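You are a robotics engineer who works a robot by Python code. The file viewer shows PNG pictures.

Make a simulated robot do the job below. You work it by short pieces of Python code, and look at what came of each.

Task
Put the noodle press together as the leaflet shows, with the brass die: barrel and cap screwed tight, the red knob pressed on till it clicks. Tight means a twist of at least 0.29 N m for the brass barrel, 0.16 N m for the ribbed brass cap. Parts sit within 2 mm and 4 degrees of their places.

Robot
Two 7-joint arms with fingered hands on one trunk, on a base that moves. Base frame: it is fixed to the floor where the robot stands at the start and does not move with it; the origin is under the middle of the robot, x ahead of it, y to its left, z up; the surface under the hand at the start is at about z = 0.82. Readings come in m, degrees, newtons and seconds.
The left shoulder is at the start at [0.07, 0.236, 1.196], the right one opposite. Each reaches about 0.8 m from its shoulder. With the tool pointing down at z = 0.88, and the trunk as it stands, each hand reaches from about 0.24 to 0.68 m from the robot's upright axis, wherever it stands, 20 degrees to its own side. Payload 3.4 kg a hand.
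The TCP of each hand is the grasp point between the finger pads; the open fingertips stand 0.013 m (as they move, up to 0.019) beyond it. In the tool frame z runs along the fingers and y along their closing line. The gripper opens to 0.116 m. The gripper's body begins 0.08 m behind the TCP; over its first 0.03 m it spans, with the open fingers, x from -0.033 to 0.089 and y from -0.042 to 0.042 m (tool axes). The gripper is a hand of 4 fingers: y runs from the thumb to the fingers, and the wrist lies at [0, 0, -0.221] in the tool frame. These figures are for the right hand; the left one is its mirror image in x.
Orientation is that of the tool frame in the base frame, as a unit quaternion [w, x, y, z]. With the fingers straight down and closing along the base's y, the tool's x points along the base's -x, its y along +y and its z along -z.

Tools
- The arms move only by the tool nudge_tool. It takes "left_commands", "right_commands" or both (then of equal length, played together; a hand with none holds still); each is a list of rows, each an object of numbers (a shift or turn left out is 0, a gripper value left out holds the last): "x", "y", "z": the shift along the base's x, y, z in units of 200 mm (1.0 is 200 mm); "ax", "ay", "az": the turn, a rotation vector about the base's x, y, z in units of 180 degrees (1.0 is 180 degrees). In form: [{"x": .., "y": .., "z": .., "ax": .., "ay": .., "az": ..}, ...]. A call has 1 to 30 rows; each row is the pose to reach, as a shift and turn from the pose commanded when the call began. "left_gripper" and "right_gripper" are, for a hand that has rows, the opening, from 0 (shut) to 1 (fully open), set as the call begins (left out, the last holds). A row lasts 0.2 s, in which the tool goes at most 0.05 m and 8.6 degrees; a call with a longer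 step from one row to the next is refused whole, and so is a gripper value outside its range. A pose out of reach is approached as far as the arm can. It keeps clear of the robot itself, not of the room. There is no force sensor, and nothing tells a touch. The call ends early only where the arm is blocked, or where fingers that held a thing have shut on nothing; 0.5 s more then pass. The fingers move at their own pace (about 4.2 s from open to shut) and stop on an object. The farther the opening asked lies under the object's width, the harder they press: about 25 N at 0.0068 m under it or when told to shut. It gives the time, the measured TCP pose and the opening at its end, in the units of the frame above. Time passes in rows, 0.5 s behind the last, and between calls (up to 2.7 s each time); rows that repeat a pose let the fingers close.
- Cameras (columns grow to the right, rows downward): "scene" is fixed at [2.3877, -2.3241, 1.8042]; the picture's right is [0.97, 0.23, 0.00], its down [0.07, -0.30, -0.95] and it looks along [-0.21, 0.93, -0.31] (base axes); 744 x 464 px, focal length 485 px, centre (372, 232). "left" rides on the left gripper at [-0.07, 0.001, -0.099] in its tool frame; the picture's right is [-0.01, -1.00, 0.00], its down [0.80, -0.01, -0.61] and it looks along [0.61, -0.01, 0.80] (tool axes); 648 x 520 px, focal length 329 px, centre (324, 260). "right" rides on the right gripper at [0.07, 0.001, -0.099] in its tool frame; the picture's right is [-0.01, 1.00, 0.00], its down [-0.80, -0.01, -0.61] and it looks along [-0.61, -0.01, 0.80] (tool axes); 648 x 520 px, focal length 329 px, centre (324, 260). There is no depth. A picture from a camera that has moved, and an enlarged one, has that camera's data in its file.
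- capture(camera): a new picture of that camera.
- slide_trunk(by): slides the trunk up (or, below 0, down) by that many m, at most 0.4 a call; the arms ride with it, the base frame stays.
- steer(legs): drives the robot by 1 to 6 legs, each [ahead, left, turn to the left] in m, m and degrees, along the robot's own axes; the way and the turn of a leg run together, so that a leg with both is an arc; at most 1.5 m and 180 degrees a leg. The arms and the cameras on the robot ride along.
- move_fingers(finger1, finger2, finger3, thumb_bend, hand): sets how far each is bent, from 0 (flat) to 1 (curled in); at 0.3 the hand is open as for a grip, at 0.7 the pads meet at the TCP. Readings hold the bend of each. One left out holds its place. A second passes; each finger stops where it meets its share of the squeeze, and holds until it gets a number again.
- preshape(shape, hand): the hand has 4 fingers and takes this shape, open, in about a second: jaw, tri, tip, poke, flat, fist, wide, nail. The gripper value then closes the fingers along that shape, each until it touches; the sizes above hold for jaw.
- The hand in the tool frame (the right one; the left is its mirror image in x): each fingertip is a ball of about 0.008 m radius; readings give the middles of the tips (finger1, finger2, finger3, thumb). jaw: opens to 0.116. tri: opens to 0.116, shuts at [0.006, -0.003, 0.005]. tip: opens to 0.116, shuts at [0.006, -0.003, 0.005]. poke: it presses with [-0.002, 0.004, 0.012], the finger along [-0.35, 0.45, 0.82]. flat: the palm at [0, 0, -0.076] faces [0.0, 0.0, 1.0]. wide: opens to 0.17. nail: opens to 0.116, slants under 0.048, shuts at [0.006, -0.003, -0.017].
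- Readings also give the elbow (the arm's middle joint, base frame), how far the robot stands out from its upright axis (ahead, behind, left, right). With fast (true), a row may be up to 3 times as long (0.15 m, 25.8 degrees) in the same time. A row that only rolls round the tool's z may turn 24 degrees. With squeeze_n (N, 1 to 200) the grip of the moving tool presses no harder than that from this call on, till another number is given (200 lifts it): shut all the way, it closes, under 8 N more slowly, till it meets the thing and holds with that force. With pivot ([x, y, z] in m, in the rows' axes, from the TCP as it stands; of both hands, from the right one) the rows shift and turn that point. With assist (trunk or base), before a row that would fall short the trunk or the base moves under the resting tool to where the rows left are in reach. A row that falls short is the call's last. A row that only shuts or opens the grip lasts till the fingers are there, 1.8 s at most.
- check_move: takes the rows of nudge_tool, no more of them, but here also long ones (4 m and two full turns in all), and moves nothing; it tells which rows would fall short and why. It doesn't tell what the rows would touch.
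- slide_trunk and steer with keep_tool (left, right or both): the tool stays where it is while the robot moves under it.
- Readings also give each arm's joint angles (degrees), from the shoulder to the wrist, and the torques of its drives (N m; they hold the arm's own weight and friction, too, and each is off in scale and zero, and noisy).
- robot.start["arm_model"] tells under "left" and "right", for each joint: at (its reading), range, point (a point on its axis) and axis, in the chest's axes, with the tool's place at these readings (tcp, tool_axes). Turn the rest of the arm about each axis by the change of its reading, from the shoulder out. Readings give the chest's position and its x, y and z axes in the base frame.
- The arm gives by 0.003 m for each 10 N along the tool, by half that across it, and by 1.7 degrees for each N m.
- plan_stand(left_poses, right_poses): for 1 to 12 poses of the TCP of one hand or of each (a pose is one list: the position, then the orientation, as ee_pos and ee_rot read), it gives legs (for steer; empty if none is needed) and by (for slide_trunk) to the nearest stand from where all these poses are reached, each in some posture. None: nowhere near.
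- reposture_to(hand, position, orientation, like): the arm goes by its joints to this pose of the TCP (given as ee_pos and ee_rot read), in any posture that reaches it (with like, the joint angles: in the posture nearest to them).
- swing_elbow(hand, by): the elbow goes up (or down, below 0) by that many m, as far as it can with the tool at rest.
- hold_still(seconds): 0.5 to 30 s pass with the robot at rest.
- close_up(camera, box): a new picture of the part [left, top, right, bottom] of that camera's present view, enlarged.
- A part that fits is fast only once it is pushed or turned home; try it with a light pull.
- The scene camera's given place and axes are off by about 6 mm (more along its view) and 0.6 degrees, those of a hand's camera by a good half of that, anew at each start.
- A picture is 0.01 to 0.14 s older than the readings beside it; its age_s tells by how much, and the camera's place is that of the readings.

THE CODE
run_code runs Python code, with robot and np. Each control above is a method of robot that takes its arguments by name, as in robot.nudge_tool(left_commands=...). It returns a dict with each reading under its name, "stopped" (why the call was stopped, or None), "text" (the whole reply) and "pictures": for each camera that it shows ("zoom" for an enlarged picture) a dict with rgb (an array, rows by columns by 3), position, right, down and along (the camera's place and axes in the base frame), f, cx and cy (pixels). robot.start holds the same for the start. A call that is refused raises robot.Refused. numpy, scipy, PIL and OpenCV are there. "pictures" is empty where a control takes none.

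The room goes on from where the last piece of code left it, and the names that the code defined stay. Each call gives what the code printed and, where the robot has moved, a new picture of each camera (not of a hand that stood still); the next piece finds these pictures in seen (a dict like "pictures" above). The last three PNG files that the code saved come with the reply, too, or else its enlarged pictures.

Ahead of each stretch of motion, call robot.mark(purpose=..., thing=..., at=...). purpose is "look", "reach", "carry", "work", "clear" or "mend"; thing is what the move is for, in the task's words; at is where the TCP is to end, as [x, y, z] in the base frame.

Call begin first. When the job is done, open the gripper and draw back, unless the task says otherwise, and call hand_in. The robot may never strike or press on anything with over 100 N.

Request:
begin()

```text
The code runs in /workdir/runs/start0.
t: 0.0
left_ee_pos: [0.4633, 0.097, 1.1237]
left_ee_rot: [-0.001, 0.0, 1.0, 0.0]
left_grip_width: 0.116
left_shape: jaw
left_bend: [0.3, 0.3, 0.3, 0.3]
left_fingertips: [[-0.0192, 0.0664, 0.0049], [0.019, 0.0664, 0.0049], [0.0194, -0.0662, 0.0048], [-0.0192, -0.0659, 0.0052]]
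left_joint angles: [100.7, 29.9, -76.9, 92.8, -79.4, 107.7, -24.4]
left_joint torques: [12.72, 0.0, 6.49, 0.04, -0.08, -0.03, 0.11]
left_elbow: [0.315, 0.3517, 1.2472]
right_ee_pos: [0.3671, -0.3001, 1.2054]
right_ee_rot: [0.0, 0.0, 1.0, 0.0]
right_grip_width: 0.116
right_shape: jaw
right_bend: [0.3, 0.3, 0.3, 0.3]
right_fingertips: [[0.0187, 0.0659, 0.005], [-0.0196, 0.0652, 0.0056], [-0.0188, -0.0657, 0.0049], [0.0189, -0.0657, 0.006]]
right_joint angles: [0.7, 131.6, 23.5, 109.5, -43.1, 94.0, 120.0]
right_joint torques: [5.34, 5.93, 3.92, -3.92, -0.06, 0.05, -0.09]
right_elbow: [0.0966, -0.4331, 1.3874]
trunk travel left (down, up): [-0.703, 0.237]
robot x, y, heading: [-0.0025, 0.0018, 0.1]
stands out: [0.558, 0.263, 0.417, 0.511]
chest position: [0.0026, -0.001, 1.1967]
chest axes: [[1.0, 0.0, -0.0024], [0.0, 1.0, 0.0007], [0.0024, -0.0007, 1.0]]
at 0 s; pictures: scene, right, left
```

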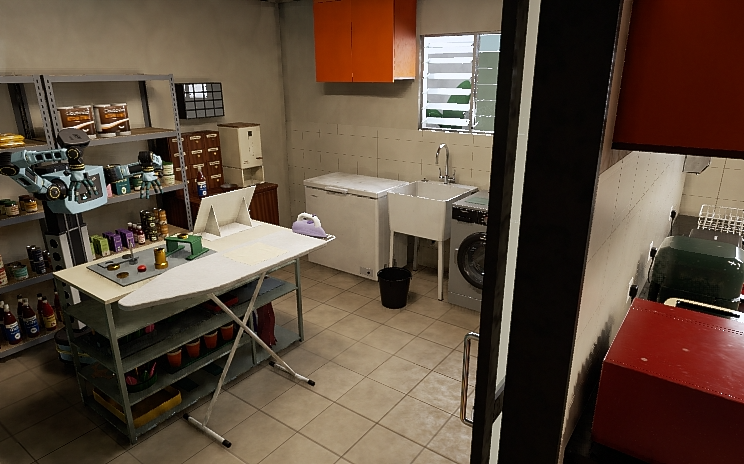

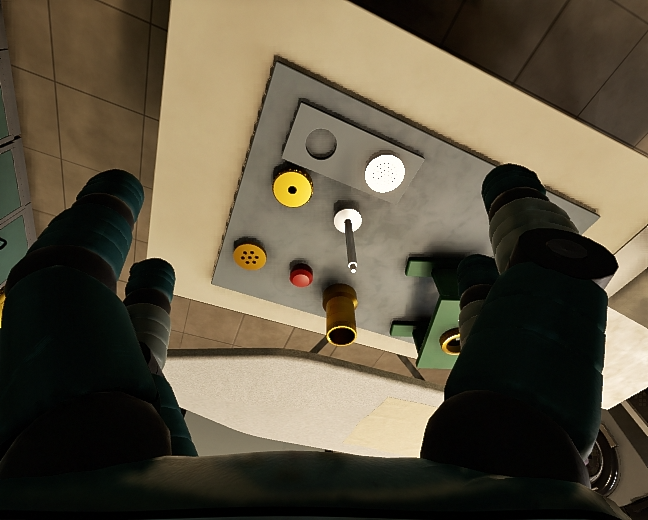

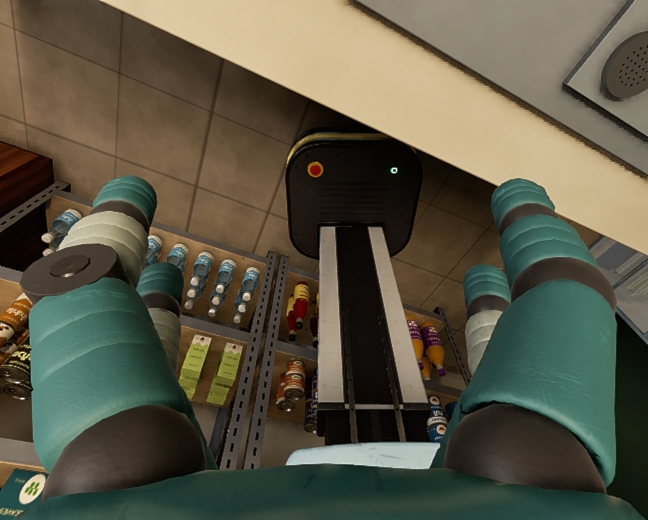

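```python
from PIL import Image
import json
print(robot.start.keys())
print(json.dumps(robot.start['arm_model'],default=lambda o:np.array(o).tolist()))
for k,p in robot.start['pictures'].items():
    print(k,{a:b for a,b in p.items() if a!='rgb'})
def sv(p,n):
    Image.fromarray(np.array(p['rgb']).astype(np.uint8)).save(n)
r=robot.close_up(camera='scene',box=[70,170,270,310]); sv(r['pictures']['zoom'],'a.png'); print(r['text'])
r=robot.close_up(camera='right',box=[200,100,500,380]); sv(r['pictures']['zoom'],'b.png')
r=robot.close_up(camera='scene',box=[90,215,220,295]); sv(r['pictures']['zoom'],'c.png')
```

```text
dict_keys(['stopped', 'text', 't', 'left_ee_pos', 'left_ee_rot', 'left_grip_width', 'left_shape', 'left_bend', 'left_fingertips', 'left_joint angles', 'left_joint torques', 'left_elbow', 'right_ee_pos', 'right_ee_rot', 'right_grip_width', 'right_shape', 'right_bend', 'right_fingertips', 'right_joint angles', 'right_joint torques', 'right_elbow', 'trunk travel left (down, up)', 'robot x, y, heading', 'stands out', 'chest position', 'chest axes', 'pictures', 'arm_model'])
{"left": {"at": [100.7, 29.9, -76.9, 92.76, -79.43, 107.71, -24.41], "range": [[-66.0, 170.0], [-23.0, 147.0], [-147.0, 147.0], [2.0, 144.0], [-164.0, 164.0], [-115.0, 115.0], [-172.0, 172.0]], "point": [[0.0672, 0.17, 0.0001], [0.0672, 0.2369, 0.0001], [0.137, 0.2778, 0.0134], [0.3125, 0.3491, 0.0536], [0.3756, 0.2779, 0.0884], [0.4566, 0.099, 0.1517], [0.4568, 0.0989, 0.0967]], "axis": [[0.0, -1.0, 0.0007], [-0.188, 0.0007, 0.9822], [-0.8514, -0.4986, -0.1627], [0.2941, -0.1971, -0.9352], [-0.3927, 0.8672, -0.3063], [0.9105, 0.4134, 0.0031], [-0.0037, 0.0007, 1.0]], "slides": [false, false, false, false, false, false, false], "tcp": [0.4575, 0.0988, -0.0698], "tool_axes": [[-1.0, -0.0002, -0.0037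], [-0.0002, 1.0, -0.0007], [0.0037, -0.0007, -1.0]]}, "right": {"at": [0.67, 131.55, 23.49, 109.45, -43.14, 93.97, 120.03], "range": [[-66.0, 170.0], [-23.0, 147.0], [-147.0, 147.0], [2.0, 144.0], [-164.0, 164.0], [-115.0, 115.0], [-172.0, 172.0]], "point": [[0.0672, -0.1684, 0.0004], [0.0672, -0.2353, 0.0004], [0.0664, -0.2967, 0.0549], [0.0908, -0.4323, 0.1908], [0.1831, -0.4015, 0.2188], [0.3614, -0.2986, 0.2337], [0.3616, -0.2987, 0.1787]], "axis": [[0.0, -1.0, 0.0007], [-0.9999, 0.0, -0.0141], [-0.0094, -0.7479, 0.6637], [-0.4083, 0.6087, 0.6802], [0.8638, 0.4986, 0.0723], [-0.4998, 0.8662, -0.0025], [0.004, -0.0006, -1.0]], "slides": [false, false, false, false, false, false, false], "tcp": [0.3623, -0.2988, 0.0123], "tool_axes": [[-1.0, 0.0007, -0.004], [0.0007, 1.0, -0.0006], [0.004, -0.0006, -1.0]]}}
scene {'position': array([ 2.3877, -2.3241,  1.8042]), 'right': array([0.9742, 0.2256, 0.    ]), 'down': array([ 0.0701, -0.3027, -0.9505]), 'along': array([-0.2144,  0.926 , -0.3107]), 'f': 484.6, 'cx': 372.0, 'cy': 232.0, 'age_s': 0.043}
right {'position': array([ 0.2981, -0.3002,  1.3055]), 'right': array([0.0093, 1.    , 0.0016]), 'down': array([ 0.795 , -0.0083,  0.6065]), 'along': array([ 0.6065, -0.0044, -0.7951]), 'f': 329.0, 'cx': 324.0, 'cy': 260.0, 'age_s': 0.026}
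left {'position': array([0.5334, 0.0963, 1.223 ]), 'right': array([ 1.01e-02, -1.00e+00, -7.00e-04]), 'down': array([-0.7939, -0.0084,  0.608 ]), 'along': array([-0.6079, -0.0057, -0.7939]), 'f': 329.0, 'cx': 324.0, 'cy': 260.0, 'age_s': 0.055}
3.31 times; it has an f, cx and cy of its own
at 0 s; pictures: a.png, b.png, c.png
```

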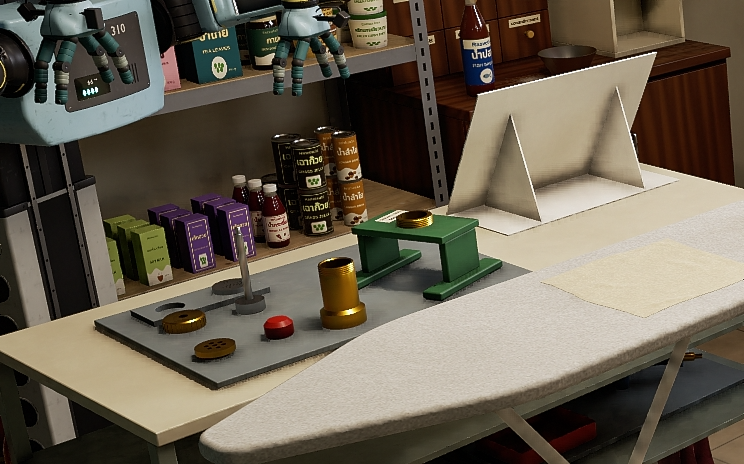

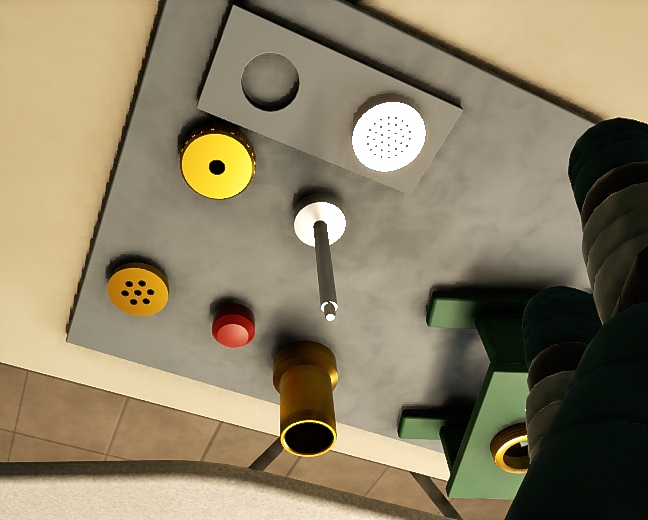

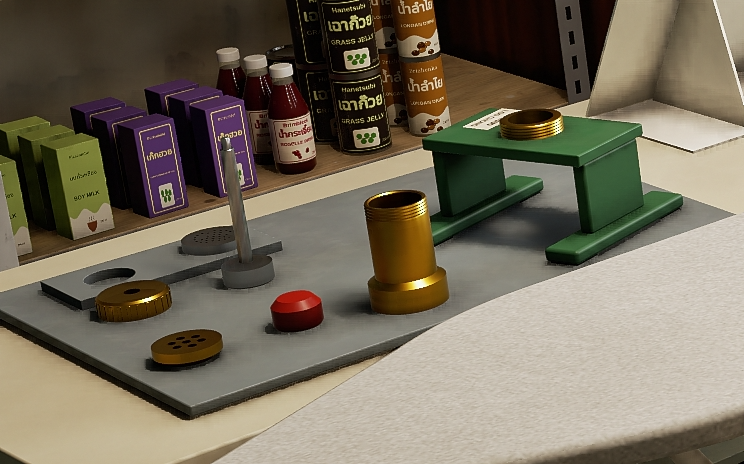

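```python
from scipy.spatial.transform import Rotation as Rot
np.set_printoptions(precision=4,suppress=True)
S=robot.start['pictures']
def ray(p,u,v):
    d=np.array(p['along'])+np.array(p['right'])*(u-p['cx'])/p['f']+np.array(p['down'])*(v-p['cy'])/p['f']
    return np.array(p['position'],float),d/np.linalg.norm(d)
def onz(p,u,v,z):
    o,d=ray(p,u,v); return o+d*(z-o[2])/d[2]
def tri(*rs):
    A=np.zeros((3,3));b=np.zeros(3)
    for o,d in rs:
        M=np.eye(3)-np.outer(d,d);A+=M;b+=M@o
    x=np.linalg.solve(A,b)
    return x,[round(float(np.linalg.norm(np.cross(x-o,d))),4) for o,d in rs]
def proj(p,X):
    d=np.array(X)-p['position']; z=d@p['along']
    return np.array([p['cx']+p['f']*(d@p['right'])/z,p['cy']+p['f']*(d@p['down'])/z]).T
def zoom(cam,box,n=None):
    p=robot.close_up(camera=cam,box=[int(b) for b in box])['pictures']['zoom']
    if n: sv(p,n)
    return p
A=zoom('scene',[70,170,270,310]);B=zoom('right',[200,100,500,380]);C=zoom('scene',[90,215,220,295])
for n,b,c in [('cap',(217,167),(133,291)),('die',(138,292),(186,341)),('knob',(233,333),(296,297)),('barrel',(308,438),(395,199)),('rodtip',(330,317),(225,139)),('steel',(389,137),(214,237)),('neck',(520,449),(531,117)),('matcorner',(68,341),(190,407)),('hole',(270,82),(110,276))]:
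    print(n,tri(ray(B,*b),ray(C,*c)))
for n,uv in [('easel bottom left',(447,213)),('foot front',(507,235)),('foot right',(678,180)),('table corner',(158,433))]:
    print(n,onz(A,*uv,0.82))
for z in (1.0,1.02,1.05):
    print(z,onz(A,478,94,z),onz(A,657,52,z))
zoom('scene',[180,175,280,250],'a.png');
zoom('right',[540,200,648,400],'b.png');
```

```text
cap (array([ 0.5251, -0.3401,  0.8459]), [0.0132, 0.0132])
die (array([ 0.6524, -0.4252,  0.8441]), [0.0116, 0.0116])
knob (array([ 0.6982, -0.337 ,  0.853 ]), [0.0119, 0.0119])
barrel (array([ 0.7653, -0.2671,  0.9277]), [0.0093, 0.0093])
rodtip (array([ 0.5833, -0.2562,  0.9681]), [0.0101, 0.0101])
steel (array([ 0.5014, -0.2016,  0.8435]), [0.0126, 0.0126])
neck (array([ 0.7733, -0.0647,  0.9385]), [0.0111, 0.0111])
matcorner (array([ 0.726 , -0.5129,  0.8282]), [0.0102, 0.0102])
hole (array([ 0.4597, -0.2952,  0.8374]), [0.0139, 0.0139])
easel bottom left [0.5929 0.3026 0.82  ]
foot front [0.7761 0.2113 0.82  ]
foot right [0.936  0.6049 0.82  ]
table corner [ 0.7514 -0.6467  0.82  ]
1.0 [0.5438 0.528  1.    ] [0.7258 0.9714 1.    ]
1.02 [0.5896 0.4571 1.02  ] [0.7671 0.8894 1.02  ]
1.05 [0.6584 0.3507 1.05  ] [0.8291 0.7665 1.05  ]
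at 0 s; pictures: a.png, b.png
```

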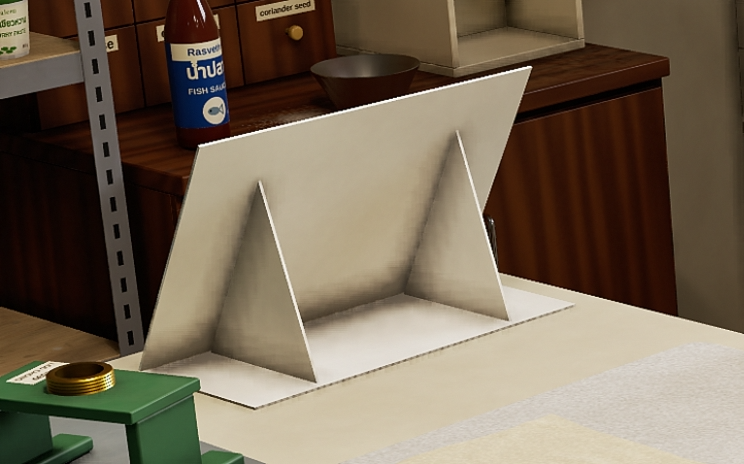

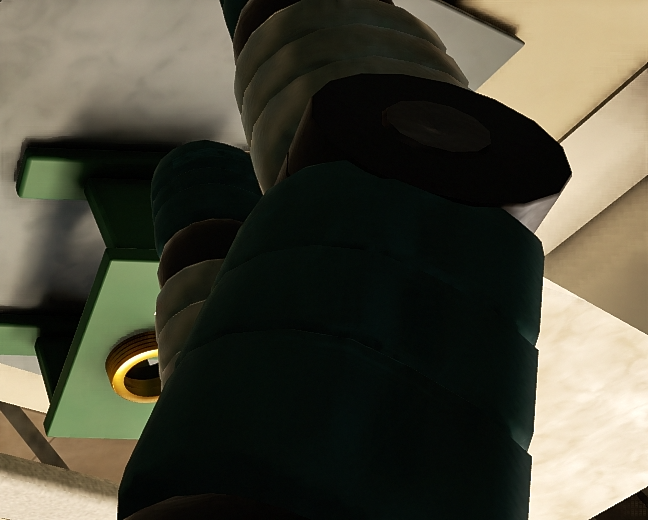

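```python
L=S['left'];R=S['right']
e1=onz(L,102,0,0.82);e2=onz(L,648,262,0.82);print(e1,e2,np.degrees(np.arctan2(*(e1-e2)[[1,0]])))
e3=onz(R,348,0,0.82);e4=onz(R,648,155,0.82);print(e3,e4)
print('mat',[onz(R,*uv,0.826) for uv in [(276,57),(212,283),(599,215)]])
print('base',onz(L,350,128,0.15),onz(L,350,133,0.3),onz(L,286,170,0.3),onz(L,422,170,0.3))
def quat2R(q): return Rot.from_quat([q[1],q[2],q[3],q[0]])
def R2quat(r):
    q=r.as_quat(); return [float(q[3]),float(q[0]),float(q[1]),float(q[2])]
DOWN=quat2R([0,0,1,0])
def Rz(d): return Rot.from_euler('z',d,degrees=True)
def row(dp,rv):
    return dict(x=float(dp[0]/.2),y=float(dp[1]/.2),z=float(dp[2]/.2),ax=float(rv[0]/np.pi),ay=float(rv[1]/np.pi),az=float(rv[2]/np.pi))
p0=np.array(robot.start['left_ee_pos'])
for tgt,yaw in [((0.42,0.35,1.12),-150),((0.42,0.35,1.12),-130),((0.42,0.45,1.12),175),((0.42,0.25,1.12),-120)]:
    rows=[row((np.array(tgt)-p0)*s,np.radians([0,0,yaw*s])) for s in np.linspace(0,1,11)[1:]]
    r=robot.check_move(left_commands=rows);print(tgt,yaw,r['text'])
print(r.keys())
```

```text
[0.5374 0.3101 0.82  ] [ 0.2263 -0.4084  0.82  ] 66.5840398096195
[ 0.2901 -0.2716  0.82  ] [0.4761 0.1833 0.82  ]
mat [array([ 0.3451, -0.3597,  0.826 ]), array([ 0.7175, -0.5201,  0.826 ]), array([0.5746, 0.1552, 0.826 ])]
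base [0.2351 0.0122 0.15  ] [0.2636 0.0232 0.3   ] [0.1567 0.2041 0.3   ] [ 0.1608 -0.1932  0.3   ]
(0.42, 0.35, 1.12) -150 left hand would fall short: row 9, 10 (row 9: joint 6, 7 at its end (1 is at the shoulder); short by 0.016 m and 10.0 degrees; another posture of the arm reaches the last pose; with assist the robot looks for a place from which the rows are in reach)
left fingertips at the last pose, as now bent (base frame): [[0.435, 0.284, 1.116], [0.468, 0.303, 1.116], [0.402, 0.418, 1.116], [0.369, 0.399, 1.116]]
(0.42, 0.35, 1.12) -130 left hand would fall short: row 10 (row 10: joint 6, 7 at its end (1 is at the shoulder); short by 0.017 m and 8.0 degrees; another posture of the arm reaches the last pose; with assist the robot looks for a place from which the rows are in reach)
left fingertips at the last pose, as now bent (base frame): [[0.457, 0.294, 1.116], [0.481, 0.323, 1.116], [0.38, 0.408, 1.116], [0.355, 0.379, 1.116]]
(0.42, 0.45, 1.12) 175 every row is in reach
left fingertips at the last pose, as now bent (base frame): [[0.394, 0.387, 1.116], [0.431, 0.384, 1.116], [0.443, 0.515, 1.116], [0.405, 0.519, 1.116]]
(0.42, 0.25, 1.12) -120 every row is in reach
left fingertips at the last pose, as now bent (base frame): [[0.466, 0.202, 1.116], [0.485, 0.235, 1.116], [0.371, 0.301, 1.116], [0.352, 0.268, 1.116]]
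dict_keys(['stopped', 'text', 'every row is in reach', 'left fingertips at the last pose, as now bent (base frame)', 'pictures'])
at 0 s; pictures: scene
```

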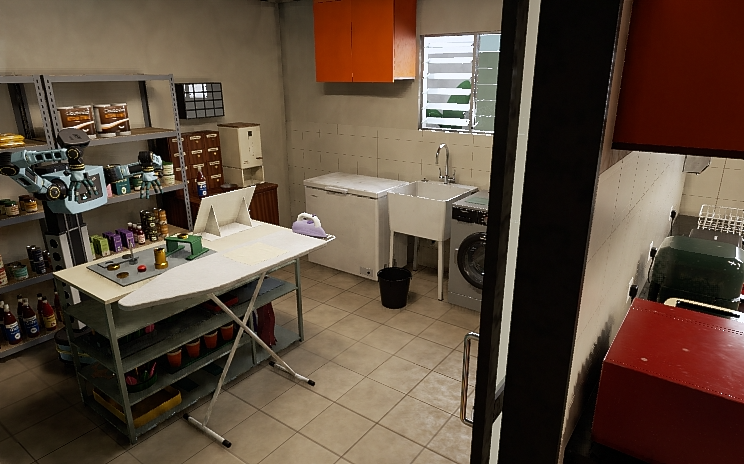

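```python
last=robot.start
cmd={}
def sync(h,r=None):
    r=r or last
    cmd[h]=(np.array(r[h+'_ee_pos'],float),quat2R(r[h+'_ee_rot']))
sync('left');sync('right')
def path(h,wps,step=0.04,ang=8.0,start=None):
    """wps: list of (pos,Rot). returns list of poses"""
    p,R_=start or cmd[h];out=[]
    for w in wps:
        q=np.array(w[0],float);Q=w[1] if w[1] is not None else R_
        st=w[2] if len(w)>2 else step
        rv=(Q*R_.inv()).as_rotvec()
        n=max(1,int(np.ceil(max(np.linalg.norm(q-p)/st,np.degrees(np.linalg.norm(rv))/ang)-1e-6)))
        for i in range(1,n+1):
            out.append((p+(q-p)*i/n,Rot.from_rotvec(rv*i/n)*R_))
        p,R_=q,Q
    return out
def torows(h,poses):
    p0,R0=cmd[h]
    return [row(p-p0,(R_*R0.inv()).as_rotvec()) for p,R_ in poses]
def show(r,hs=('left','right')):
    print('t',r.get('t'),'stopped',r['stopped'])
    for h in hs:
        Rm=quat2R(r[h+'_ee_rot']); m=Rm.as_matrix()
        print(h,'pos',r[h+'_ee_pos'],'err mm',np.round((np.array(r[h+'_ee_pos'])-cmd[h][0])*1000,1),'rot err',np.round(np.degrees((Rm*cmd[h][1].inv()).as_rotvec()),2),'xaz',round(np.degrees(np.arctan2(m[1,0],m[0,0])),1),'w',r[h+'_grip_width'])
        print('   q',r[h+'_joint angles'],'tau',r[h+'_joint torques'],'bend',r[h+'_bend'])
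def play(h,poses,grip=None,quiet=False,**kw):
    global last
    for i in range(0,len(poses),30):
        ch=poses[i:i+30]
        a={h+'_commands':torows(h,ch)}
        if grip is not None and i==0: a[h+'_gripper']=float(grip)
        r=robot.nudge_tool(**a,**kw); last=r
        if r['stopped']:
            print('STOPPED',r['text']); sync(h); return r
        cmd[h]=ch[-1]
    if not quiet: show(r,(h,))
    return r
def check(h,poses):
    idx=np.unique(np.round(np.linspace(0,len(poses)-1,min(30,len(poses)))).astype(int))
    r=robot.check_move(**{h+'_commands':torows(h,[poses[i] for i in idx])}); print(len(idx),r['text'].split('\n')[0]); return 'every row' in r['text']
P=path('left',[((0.39,0.46,1.10),Rz(92)*DOWN)]) # dummy
p0=cmd['left'][0];p1=np.array([0.39,0.46,1.10])
P=[(p0+(p1-p0)*s,Rz(184*s)*DOWN) for s in np.linspace(0,1,24)[1:]]
if check('left',P):
    robot.mark(purpose='look',thing='leaflet',at=p1.tolist())
    r=play('left',P)
```

```text
23 left hand would fall short: row 23 (row 23: joint 7 at its end (1 is at the shoulder); short by 0.004 m and 78.0 degrees; another posture of the arm reaches the last pose; with assist the robot looks for a place from which the rows are in reach)
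at 0 s; pictures: scene
```

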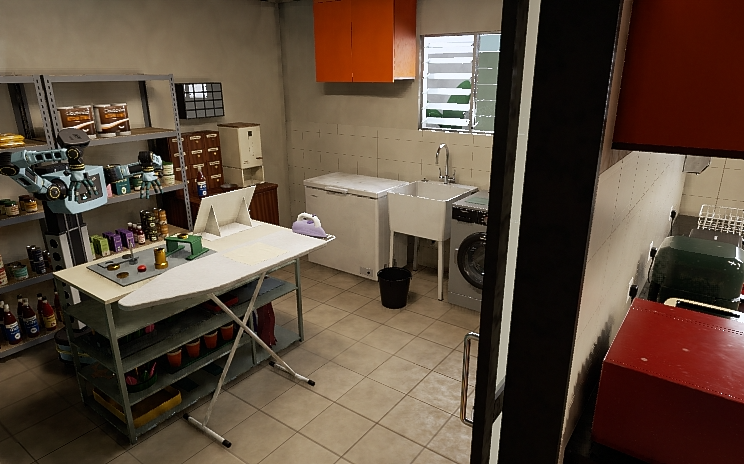

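```python
p1=np.array([0.39,0.48,1.10])
P=[(p0+(p1-p0)*s,Rz(176*s)*DOWN) for s in np.linspace(0,1,22)[1:]]
if check('left',P):
    robot.mark(purpose='look',thing='leaflet',at=p1.tolist())
    r=play('left',P)
```

```text
21 every row is in reach
t 5.5 stopped None
left pos [0.3895, 0.4808, 1.101] err mm [-0.5  0.8  1. ] rot err [ 0.13  0.34 -0.24] xaz -4.2 w 0.116
   q [109.7, 87.6, -87.6, 98.3, -85.9, 111.9, 97.2] tau [7.07, -2.2, 6.56, 0.61, 0.02, 0.12, 0.15] bend [0.3, 0.3, 0.3, 0.3]
at 6 s; pictures: scene, left
```

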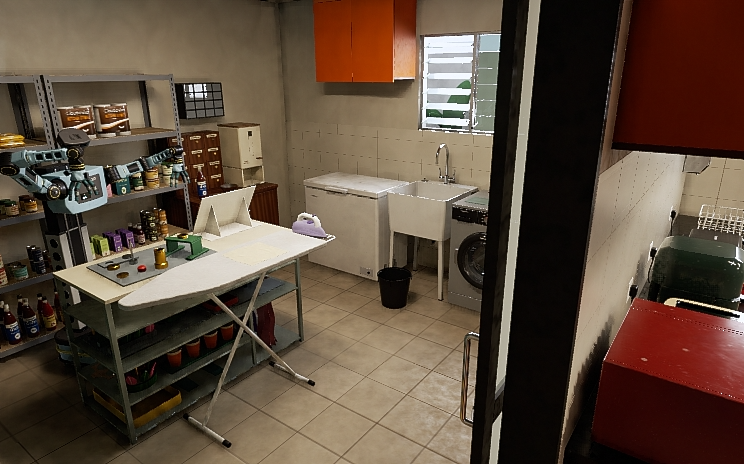

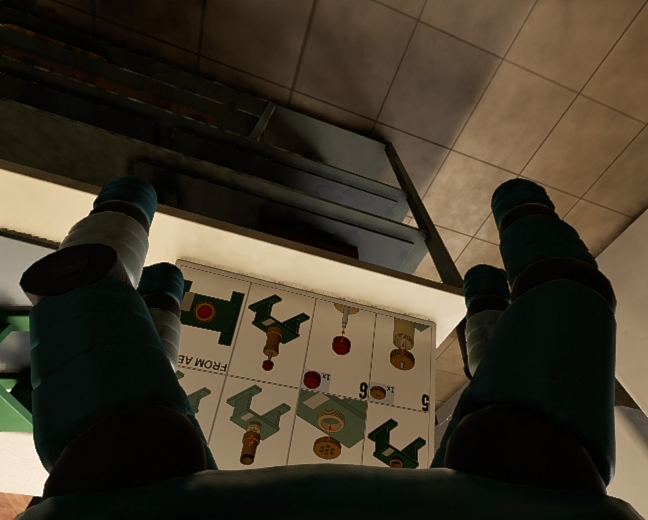

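```python
L1=seen['left']
def Ry(d): return Rot.from_euler('y',d,degrees=True)
def Rx(d): return Rot.from_euler('x',d,degrees=True)
Q=Rz(-12)*Ry(-22)*Rz(180)*DOWN
p1=np.array([0.42,0.48,1.12])
P=path('left',[(p1,Q)],ang=6)
if check('left',P):
    robot.mark(purpose='look',thing='leaflet',at=p1.tolist())
    r=play('left',P)
```

```text
4 every row is in reach
t 7.0 stopped None
left pos [0.4178, 0.4816, 1.1213] err mm [-2.2  1.6  1.3] rot err [-0.01  0.08  0.06] xaz -11.9 w 0.116
   q [110.5, 97.5, -84.7, 105.2, -84.4, 93.5, 86.9] tau [5.01, -2.71, 6.9, 0.54, -0.11, -0.21, 0.12] bend [0.3, 0.3, 0.3, 0.3]
at 7 s; pictures: scene, left
```

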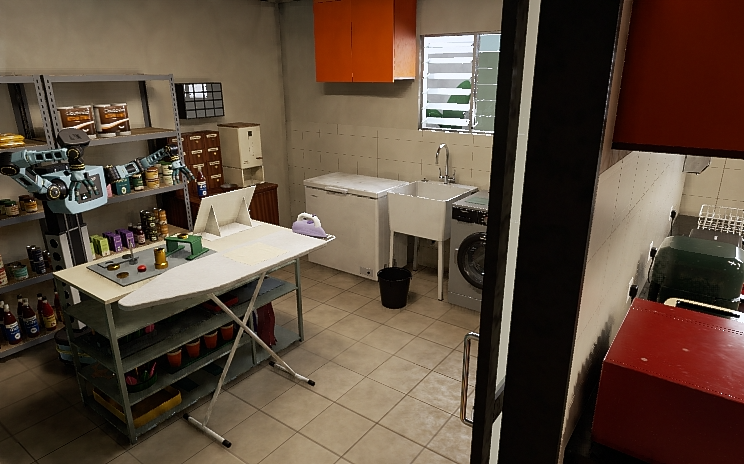

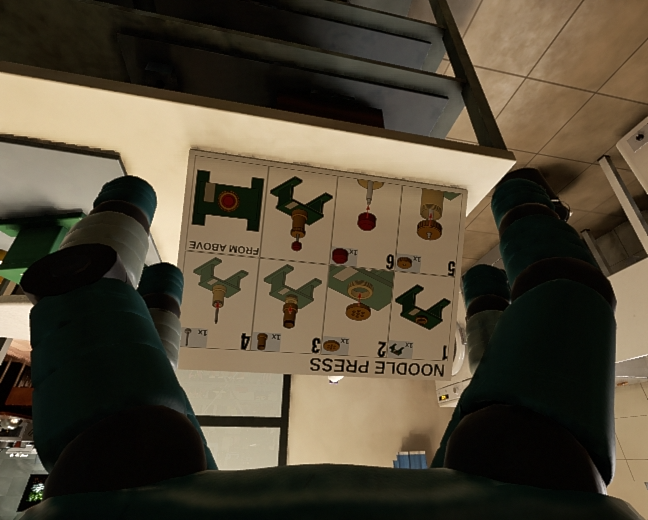

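```python
L2=seen['left']
def bright(a,g=0.7): return (255*(np.array(a)/255.)**g).astype(np.uint8)
def zz(cam,box,flip=True,g=0.7):
    a=bright(zoom(cam,box)['rgb'],g)
    return a[::-1,::-1] if flip else a
Image.fromarray(np.hstack([zz('left',[318,255,458,367]),zz('left',[180,245,325,361])])).save('a.png')
Image.fromarray(np.hstack([zz('left',[325,168,465,280]),zz('left',[182,150,335,272])])).save('b.png')
Image.fromarray(np.hstack([zz('left',[305,262,415,350]),zz('left',[325,170,435,258])])).save('c.png')
```

```text
at 7 s; pictures: a.png, b.png, c.png
```

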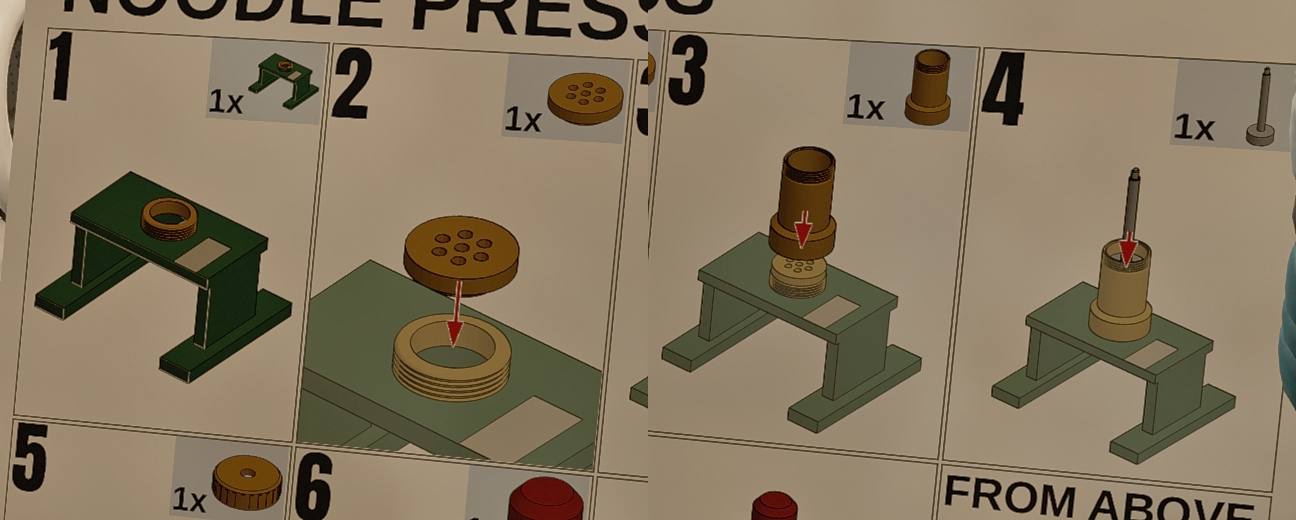

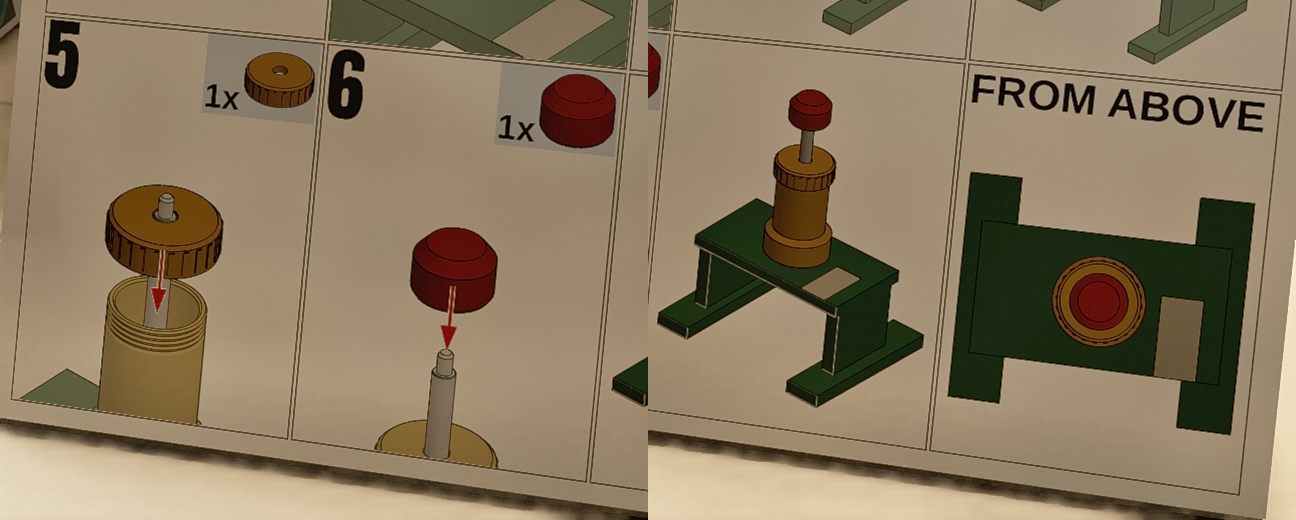

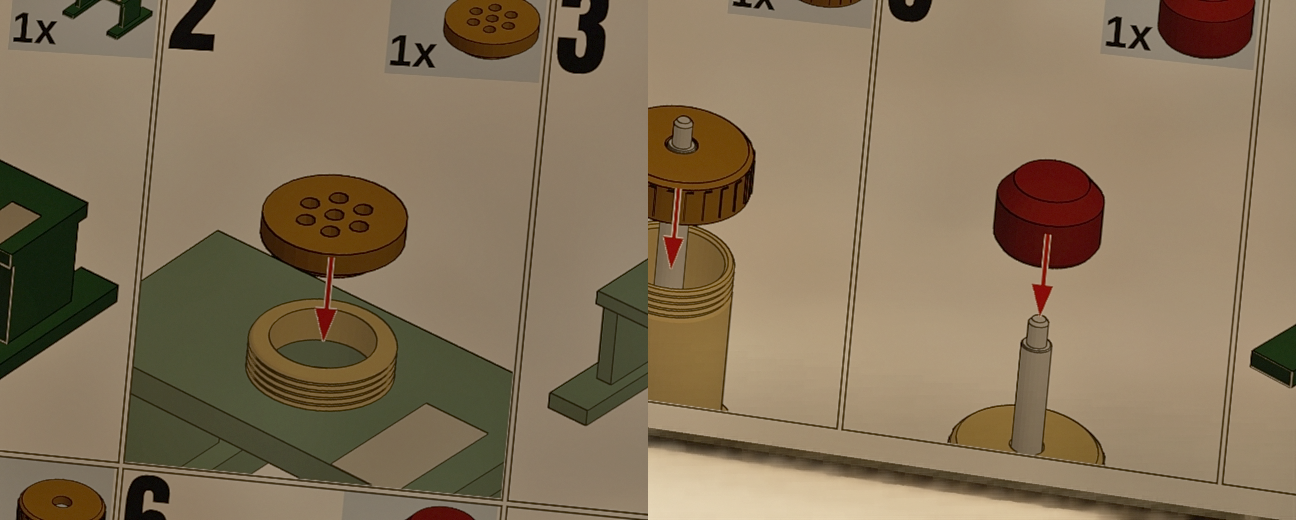

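```python
print('mat corner',tri(ray(R,599.5,215),ray(L2,119,158)))
nn=np.array([0.9177,-0.3974,0]);tt=np.array([0.3974,0.9177,0])
def nt(p): return np.array([p@nn,p@tt,p[2]])
for n,b,z in [('cap',(217,167),0.845),('die',(138,292),0.84),('knob',(233,333),0.85),('barrel',(308,438),0.925),('barrelbase',(306,364),0.828),('rodtip',(330,317),0.965),('piston',(320,223),0.842),('steel',(389,137),0.84),('neck',(520,449),0.935),('matcorner',(68,341),0.826)]:
    p=onz(B,*b,z);print(n,p,nt(p))
print('table edge',[nt(onz(L2,*uv,0.82)) for uv in [(0,71),(515,161)]],[nt(onz(L1,*uv,0.82)) for uv in [(0,168),(464,295)]],nt(e1),nt(e2),nt(e3),nt(e4))
print('leg foot',nt(onz(L1,387,143,0)),nt(onz(L1,273,103,0)))
print('shelf feet',[onz(L,*uv,0) for uv in [(272,252),(286,258),(62,183),(441,308)]])
print(last['stands out'],last['robot x, y, heading'],last['chest position'])
Image.fromarray(bright(L['rgb'],0.5)).crop((230,90,490,330)).resize((1040,960),Image.BICUBIC).save('a.png')
Image.fromarray(zz('scene',[0,230,200,450],False,0.55)).save('b.png')
```

```text
mat corner (array([0.5761, 0.1555, 0.828 ]), [0.0023, 0.0023])
cap [ 0.5154 -0.3494  0.845 ] [ 0.6119 -0.1158  0.845 ]
die [ 0.6457 -0.4338  0.84  ] [ 0.7649 -0.1415  0.84  ]
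knob [ 0.6894 -0.345   0.85  ] [ 0.7698 -0.0427  0.85  ]
barrel [ 0.7571 -0.2732  0.925 ] [0.8034 0.0502 0.925 ]
barrelbase [ 0.7529 -0.2712  0.828 ] [0.7987 0.0504 0.828 ]
rodtip [ 0.5762 -0.2632  0.965 ] [ 0.6334 -0.0126  0.965 ]
piston [ 0.5707 -0.2633  0.842 ] [ 0.6283 -0.0149  0.842 ]
steel [ 0.4933 -0.2108  0.84  ] [0.5364 0.0026 0.84  ]
neck [ 0.7631 -0.0737  0.935 ] [0.7296 0.2356 0.935 ]
matcorner [ 0.7192 -0.5202  0.826 ] [ 0.8667 -0.1915  0.826 ]
table edge [array([0.3705, 0.2771, 0.82  ]), array([0.3648, 0.9242, 0.82  ])] [array([0.3724, 0.2584, 0.82  ]), array([0.362 , 0.8993, 0.82  ])] [0.37   0.4981 0.82  ] [ 0.3699 -0.2849  0.82  ] [ 0.3741 -0.134   0.82  ] [0.3641 0.3574 0.82  ]
leg foot [0.3796 0.913  0.    ] [0.389  0.4934 0.    ]
shelf feet [array([-0.3593,  0.3271,  0.    ]), array([-0.3932,  0.2648,  0.    ]), array([-0.0288,  1.1324,  0.    ]), array([-0.7151, -0.5322,  0.    ])]
[0.463, 0.263, 0.571, 0.509] [-0.0025, 0.0018, 0.1] [0.0011, 0.0001, 1.1961]
at 7 s; pictures: a.png, b.png
```

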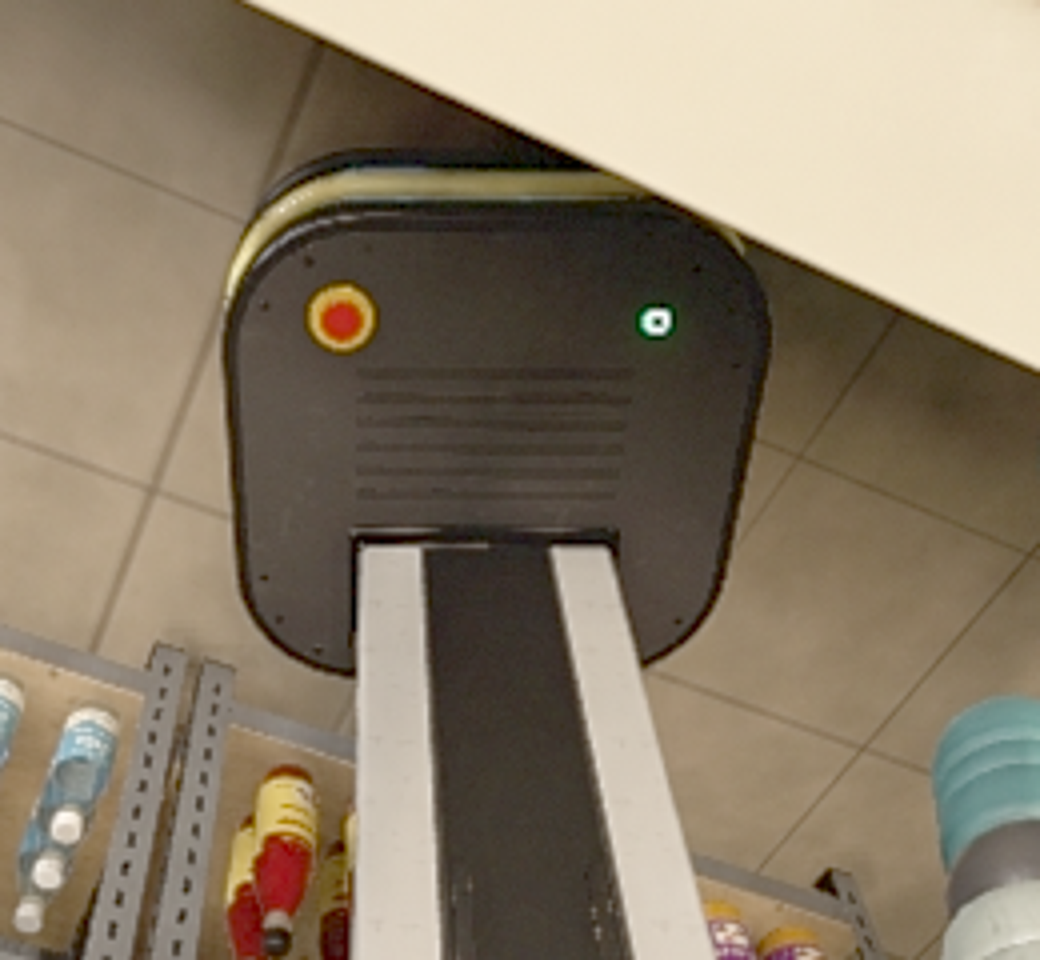

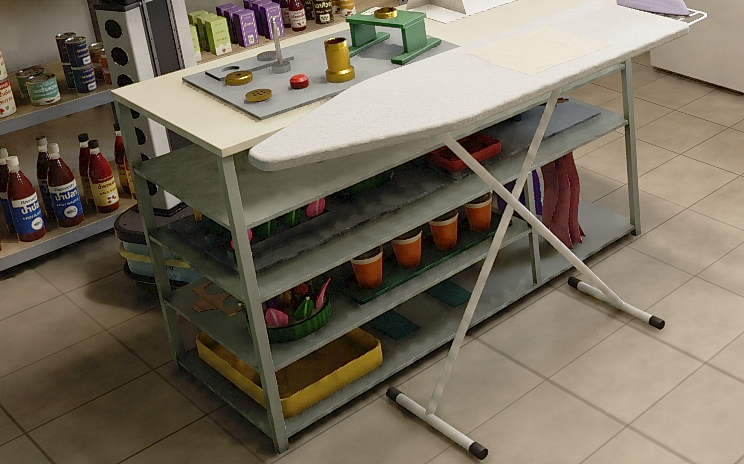

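```python
from scipy.optimize import least_squares
AM=robot.start['arm_model']
def fk(h,q):
    m=AM[h];Rm=np.eye(3);t=np.zeros(3);pts=[];axs=[]
    for i in range(7):
        a=np.array(m['axis'][i]);a=a/np.linalg.norm(a);p=np.array(m['point'][i])
        pts.append(Rm@p+t);axs.append(Rm@a)
        Ri=Rot.from_rotvec(a*np.radians(q[i]-m['at'][i])).as_matrix()
        t=Rm@(p-Ri@p)+t;Rm=Rm@Ri
    return Rm@np.array(m['tcp'])+t,Rm@np.array(m['tool_axes']).T,np.array(pts),np.array(axs)
for q4 in (2,10,20,30,40,50,60,70):
    q=list(AM['right']['at']);q[3]=q4;_,_,pts,_=fk('right',q);print(q4,np.linalg.norm(pts[5]-pts[1]))
print(fk('left',last['left_joint angles'])[0]+last['chest position'],last['left_ee_pos'])
T=dict(die=[0.646,-0.434,0.842],barrel=[0.755,-0.272,0.91],knob=[0.689,-0.345,0.845],cap=[0.515,-0.349,0.845],rod=[0.574,-0.263,0.95],neck=[0.763,-0.074,0.945],top=[0.763,-0.074,1.17])
print(robot.plan_stand(right_poses=[v+[0,0,1,0] for v in T.values()])['text'])
for th in (30,35,40,45,50,55):
  for tb in (0.15,0.18,0.21):
    b=0.06*nn+tb*tt;hd=th-23.4
    sh=b+Rz(hd).apply([0.0672,-0.2353,1.196]);sl=b+Rz(hd).apply([0.0672,0.2369,1.196])
    print(th,tb,b[:2],{k:round(float(np.linalg.norm(np.array(v)+[0,0,0.221]-sh)),3) for k,v in T.items()},round(np.linalg.norm(sl-[0.70,-0.05,0.93]),3))
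```

```text
2 0.5779170088865401
10 0.5798075847461338
20 0.5782092688503293
30 0.5722222677737058
40 0.5618925236054059
50 0.5472993417574187
60 0.5285548512428303
70 0.505803258128643
[0.4159 0.4824 1.1235] [0.4178, 0.4816, 1.1213]
legs: [[0.075, -0.075, 0.0], [0.0, 0.0, 60.0]]
by: 0.0
30 0.15 [0.1147 0.1138] {'die': 0.559, 'barrel': 0.573, 'knob': 0.55, 'cap': 0.409, 'rod': 0.396, 'neck': 0.557, 'top': 0.589} 0.731
30 0.18 [0.1266 0.1413] {'die': 0.566, 'barrel': 0.57, 'knob': 0.552, 'cap': 0.417, 'rod': 0.397, 'neck': 0.544, 'top': 0.577} 0.738
30 0.21 [0.1385 0.1689] {'die': 0.575, 'barrel': 0.569, 'knob': 0.555, 'cap': 0.427, 'rod': 0.4, 'neck': 0.532, 'top': 0.566} 0.746
35 0.15 [0.1147 0.1138] {'die': 0.55, 'barrel': 0.557, 'knob': 0.537, 'cap': 0.4, 'rod': 0.382, 'neck': 0.537, 'top': 0.57} 0.748
35 0.18 [0.1266 0.1413] {'die': 0.558, 'barrel': 0.555, 'knob': 0.54, 'cap': 0.409, 'rod': 0.384, 'neck': 0.524, 'top': 0.558} 0.755
35 0.21 [0.1385 0.1689] {'die': 0.568, 'barrel': 0.555, 'knob': 0.544, 'cap': 0.42, 'rod': 0.388, 'neck': 0.513, 'top': 0.548} 0.763
40 0.15 [0.1147 0.1138] {'die': 0.542, 'barrel': 0.543, 'knob': 0.526, 'cap': 0.394, 'rod': 0.37, 'neck': 0.518, 'top': 0.553} 0.765
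40 0.18 [0.1266 0.1413] {'die': 0.552, 'barrel': 0.542, 'knob': 0.53, 'cap': 0.404, 'rod': 0.374, 'neck': 0.506, 'top': 0.541} 0.771
40 0.21 [0.1385 0.1689] {'die': 0.562, 'barrel': 0.543, 'knob': 0.536, 'cap': 0.417, 'rod': 0.379, 'neck': 0.495, 'top': 0.531} 0.778
45 0.15 [0.1147 0.1138] {'die': 0.538, 'barrel': 0.531, 'knob': 0.518, 'cap': 0.39, 'rod': 0.361, 'neck': 0.5, 'top': 0.536} 0.781
45 0.18 [0.1266 0.1413] {'die': 0.548, 'barrel': 0.531, 'knob': 0.523, 'cap': 0.402, 'rod': 0.366, 'neck': 0.489, 'top': 0.525} 0.787
45 0.21 [0.1385 0.1689] {'die': 0.56, 'barrel': 0.533, 'knob': 0.529, 'cap': 0.416, 'rod': 0.373, 'neck': 0.479, 'top': 0.516} 0.793
50 0.15 [0.1147 0.1138] {'die': 0.535, 'barrel': 0.522, 'knob': 0.512, 'cap': 0.39, 'rod': 0.354, 'neck': 0.484, 'top': 0.521} 0.796
50 0.18 [0.1266 0.1413] {'die': 0.547, 'barrel': 0.522, 'knob': 0.518, 'cap': 0.403, 'rod': 0.361, 'neck': 0.473, 'top': 0.511} 0.801
50 0.21 [0.1385 0.1689] {'die': 0.56, 'barrel': 0.525, 'knob': 0.526, 'cap': 0.419, 'rod': 0.37, 'neck': 0.464, 'top': 0.503} 0.808
55 0.15 [0.1147 0.1138] {'die': 0.536, 'barrel': 0.514, 'knob': 0.508, 'cap': 0.392, 'rod': 0.351, 'neck': 0.469, 'top': 0.507} 0.81
55 0.18 [0.1266 0.1413] {'die': 0.548, 'barrel': 0.516, 'knob': 0.516, 'cap': 0.407, 'rod': 0.359, 'neck': 0.46, 'top': 0.498} 0.815
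55 0.21 [0.1385 0.1689] {'die': 0.562, 'barrel': 0.52, 'knob': 0.525, 'cap': 0.424, 'rod': 0.37, 'neck': 0.452, 'top': 0.491} 0.821
at 7 s; pictures: scene
```

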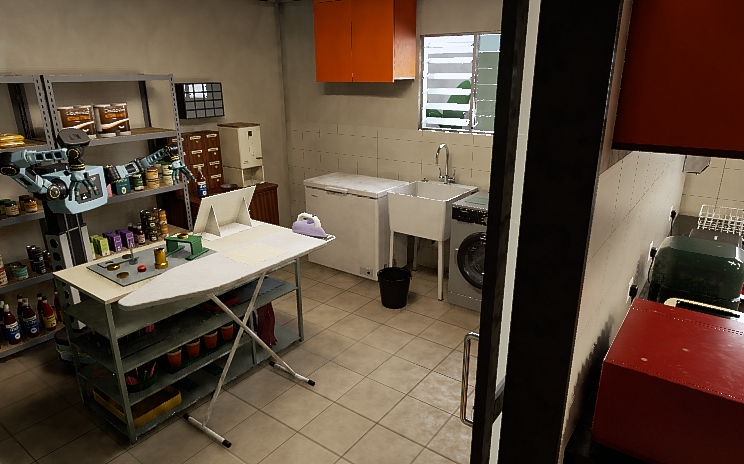

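```python
b=0.06*nn+0.16*tt;hd=17.5
d=b-np.array([-0.001,0.001,0]);v=Rz(-hd/2).apply(d)/np.sinc(hd/360)
tg=b+Rz(hd).apply(cmd['right'][0])
robot.mark(purpose='reach',thing='brass die',at=tg.tolist())
r=robot.steer(legs=[[float(v[0]),float(v[1]),hd]]);last=r;sync('left');sync('right');print(r['text'])
```

```text
t: 9.2
left_ee_pos: [0.3763, 0.7096, 1.1222]
left_ee_rot: [-0.01, 0.981, 0.047, 0.189]
left_grip_width: 0.116
left_shape: jaw
left_bend: [0.3, 0.3, 0.3, 0.3]
left_fingertips: [[-0.0192, 0.0664, 0.0049], [0.019, 0.0664, 0.0049], [0.0194, -0.0662, 0.0048], [-0.0192, -0.0659, 0.0052]]
left_joint angles: [110.5, 97.6, -84.6, 105.3, -84.4, 93.6, 86.9]
left_joint torques: [4.9, -3.17, 6.24, -0.02, -0.14, -0.47, 0.15]
left_elbow: [0.0274, 0.633, 1.1946]
right_ee_pos: [0.5623, -0.0511, 1.2065]
right_ee_rot: [-0.001, -0.152, 0.988, 0.0]
right_grip_width: 0.116
right_shape: jaw
right_bend: [0.3, 0.3, 0.3, 0.3]
right_fingertips: [[0.0187, 0.0659, 0.005], [-0.0196, 0.0652, 0.0056], [-0.0188, -0.0657, 0.0049], [0.0189, -0.0657, 0.006]]
right_joint angles: [0.4, 131.7, 23.6, 109.2, -43.0, 94.0, 119.9]
right_joint torques: [4.99, 6.3, 3.93, -3.94, -0.1, -0.05, -0.17]
right_elbow: [0.345, -0.261, 1.3881]
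trunk travel left (down, up): [-0.702, 0.238]
robot x, y, heading: [0.1225, 0.1246, 17.3]
stands out: [0.462, 0.263, 0.571, 0.51]
chest position: [0.1223, 0.1233, 1.1946]
chest axes: [[0.9537, 0.3006, -0.0008], [-0.3006, 0.9537, -0.0001], [0.0008, 0.0003, 1.0]]
at 9 s; pictures: scene, right, left
```

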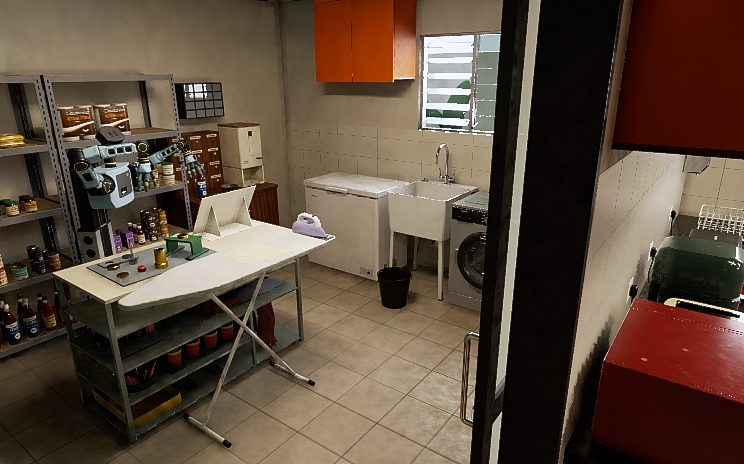

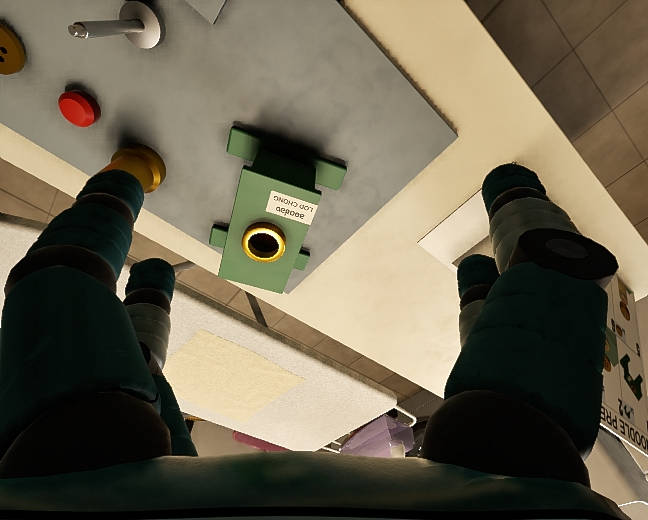

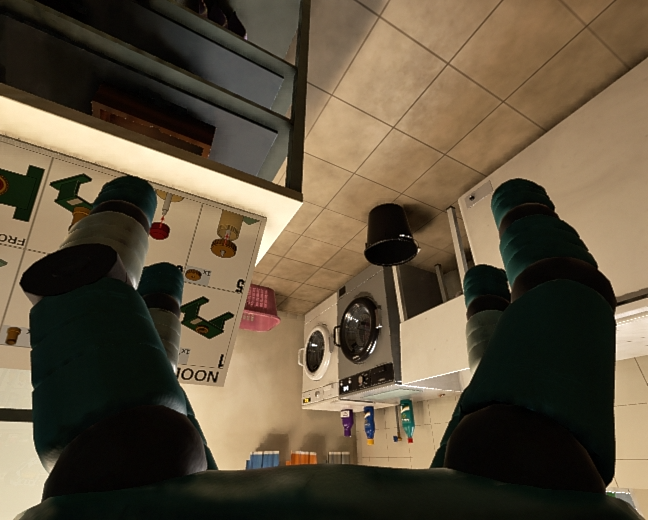

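```python
R2=seen['right']
Z1=zoom('right',[200,180,340,292],'a.png')
Z2=zoom('right',[0,0,175,140],'b.png')
SC1=zoom('scene',[96,232,176,282]);SC2=zoom('scene',[145,222,225,272])
print(SC1['f'],SC2['f'],SC1['rgb'].shape)
Image.fromarray(bright(np.hstack([SC1['rgb'],SC2['rgb']]))).save('c.png')
```

```text
4496.7 4496.7 (464, 744, 3)
at 9 s; pictures: a.png, b.png, c.png
```

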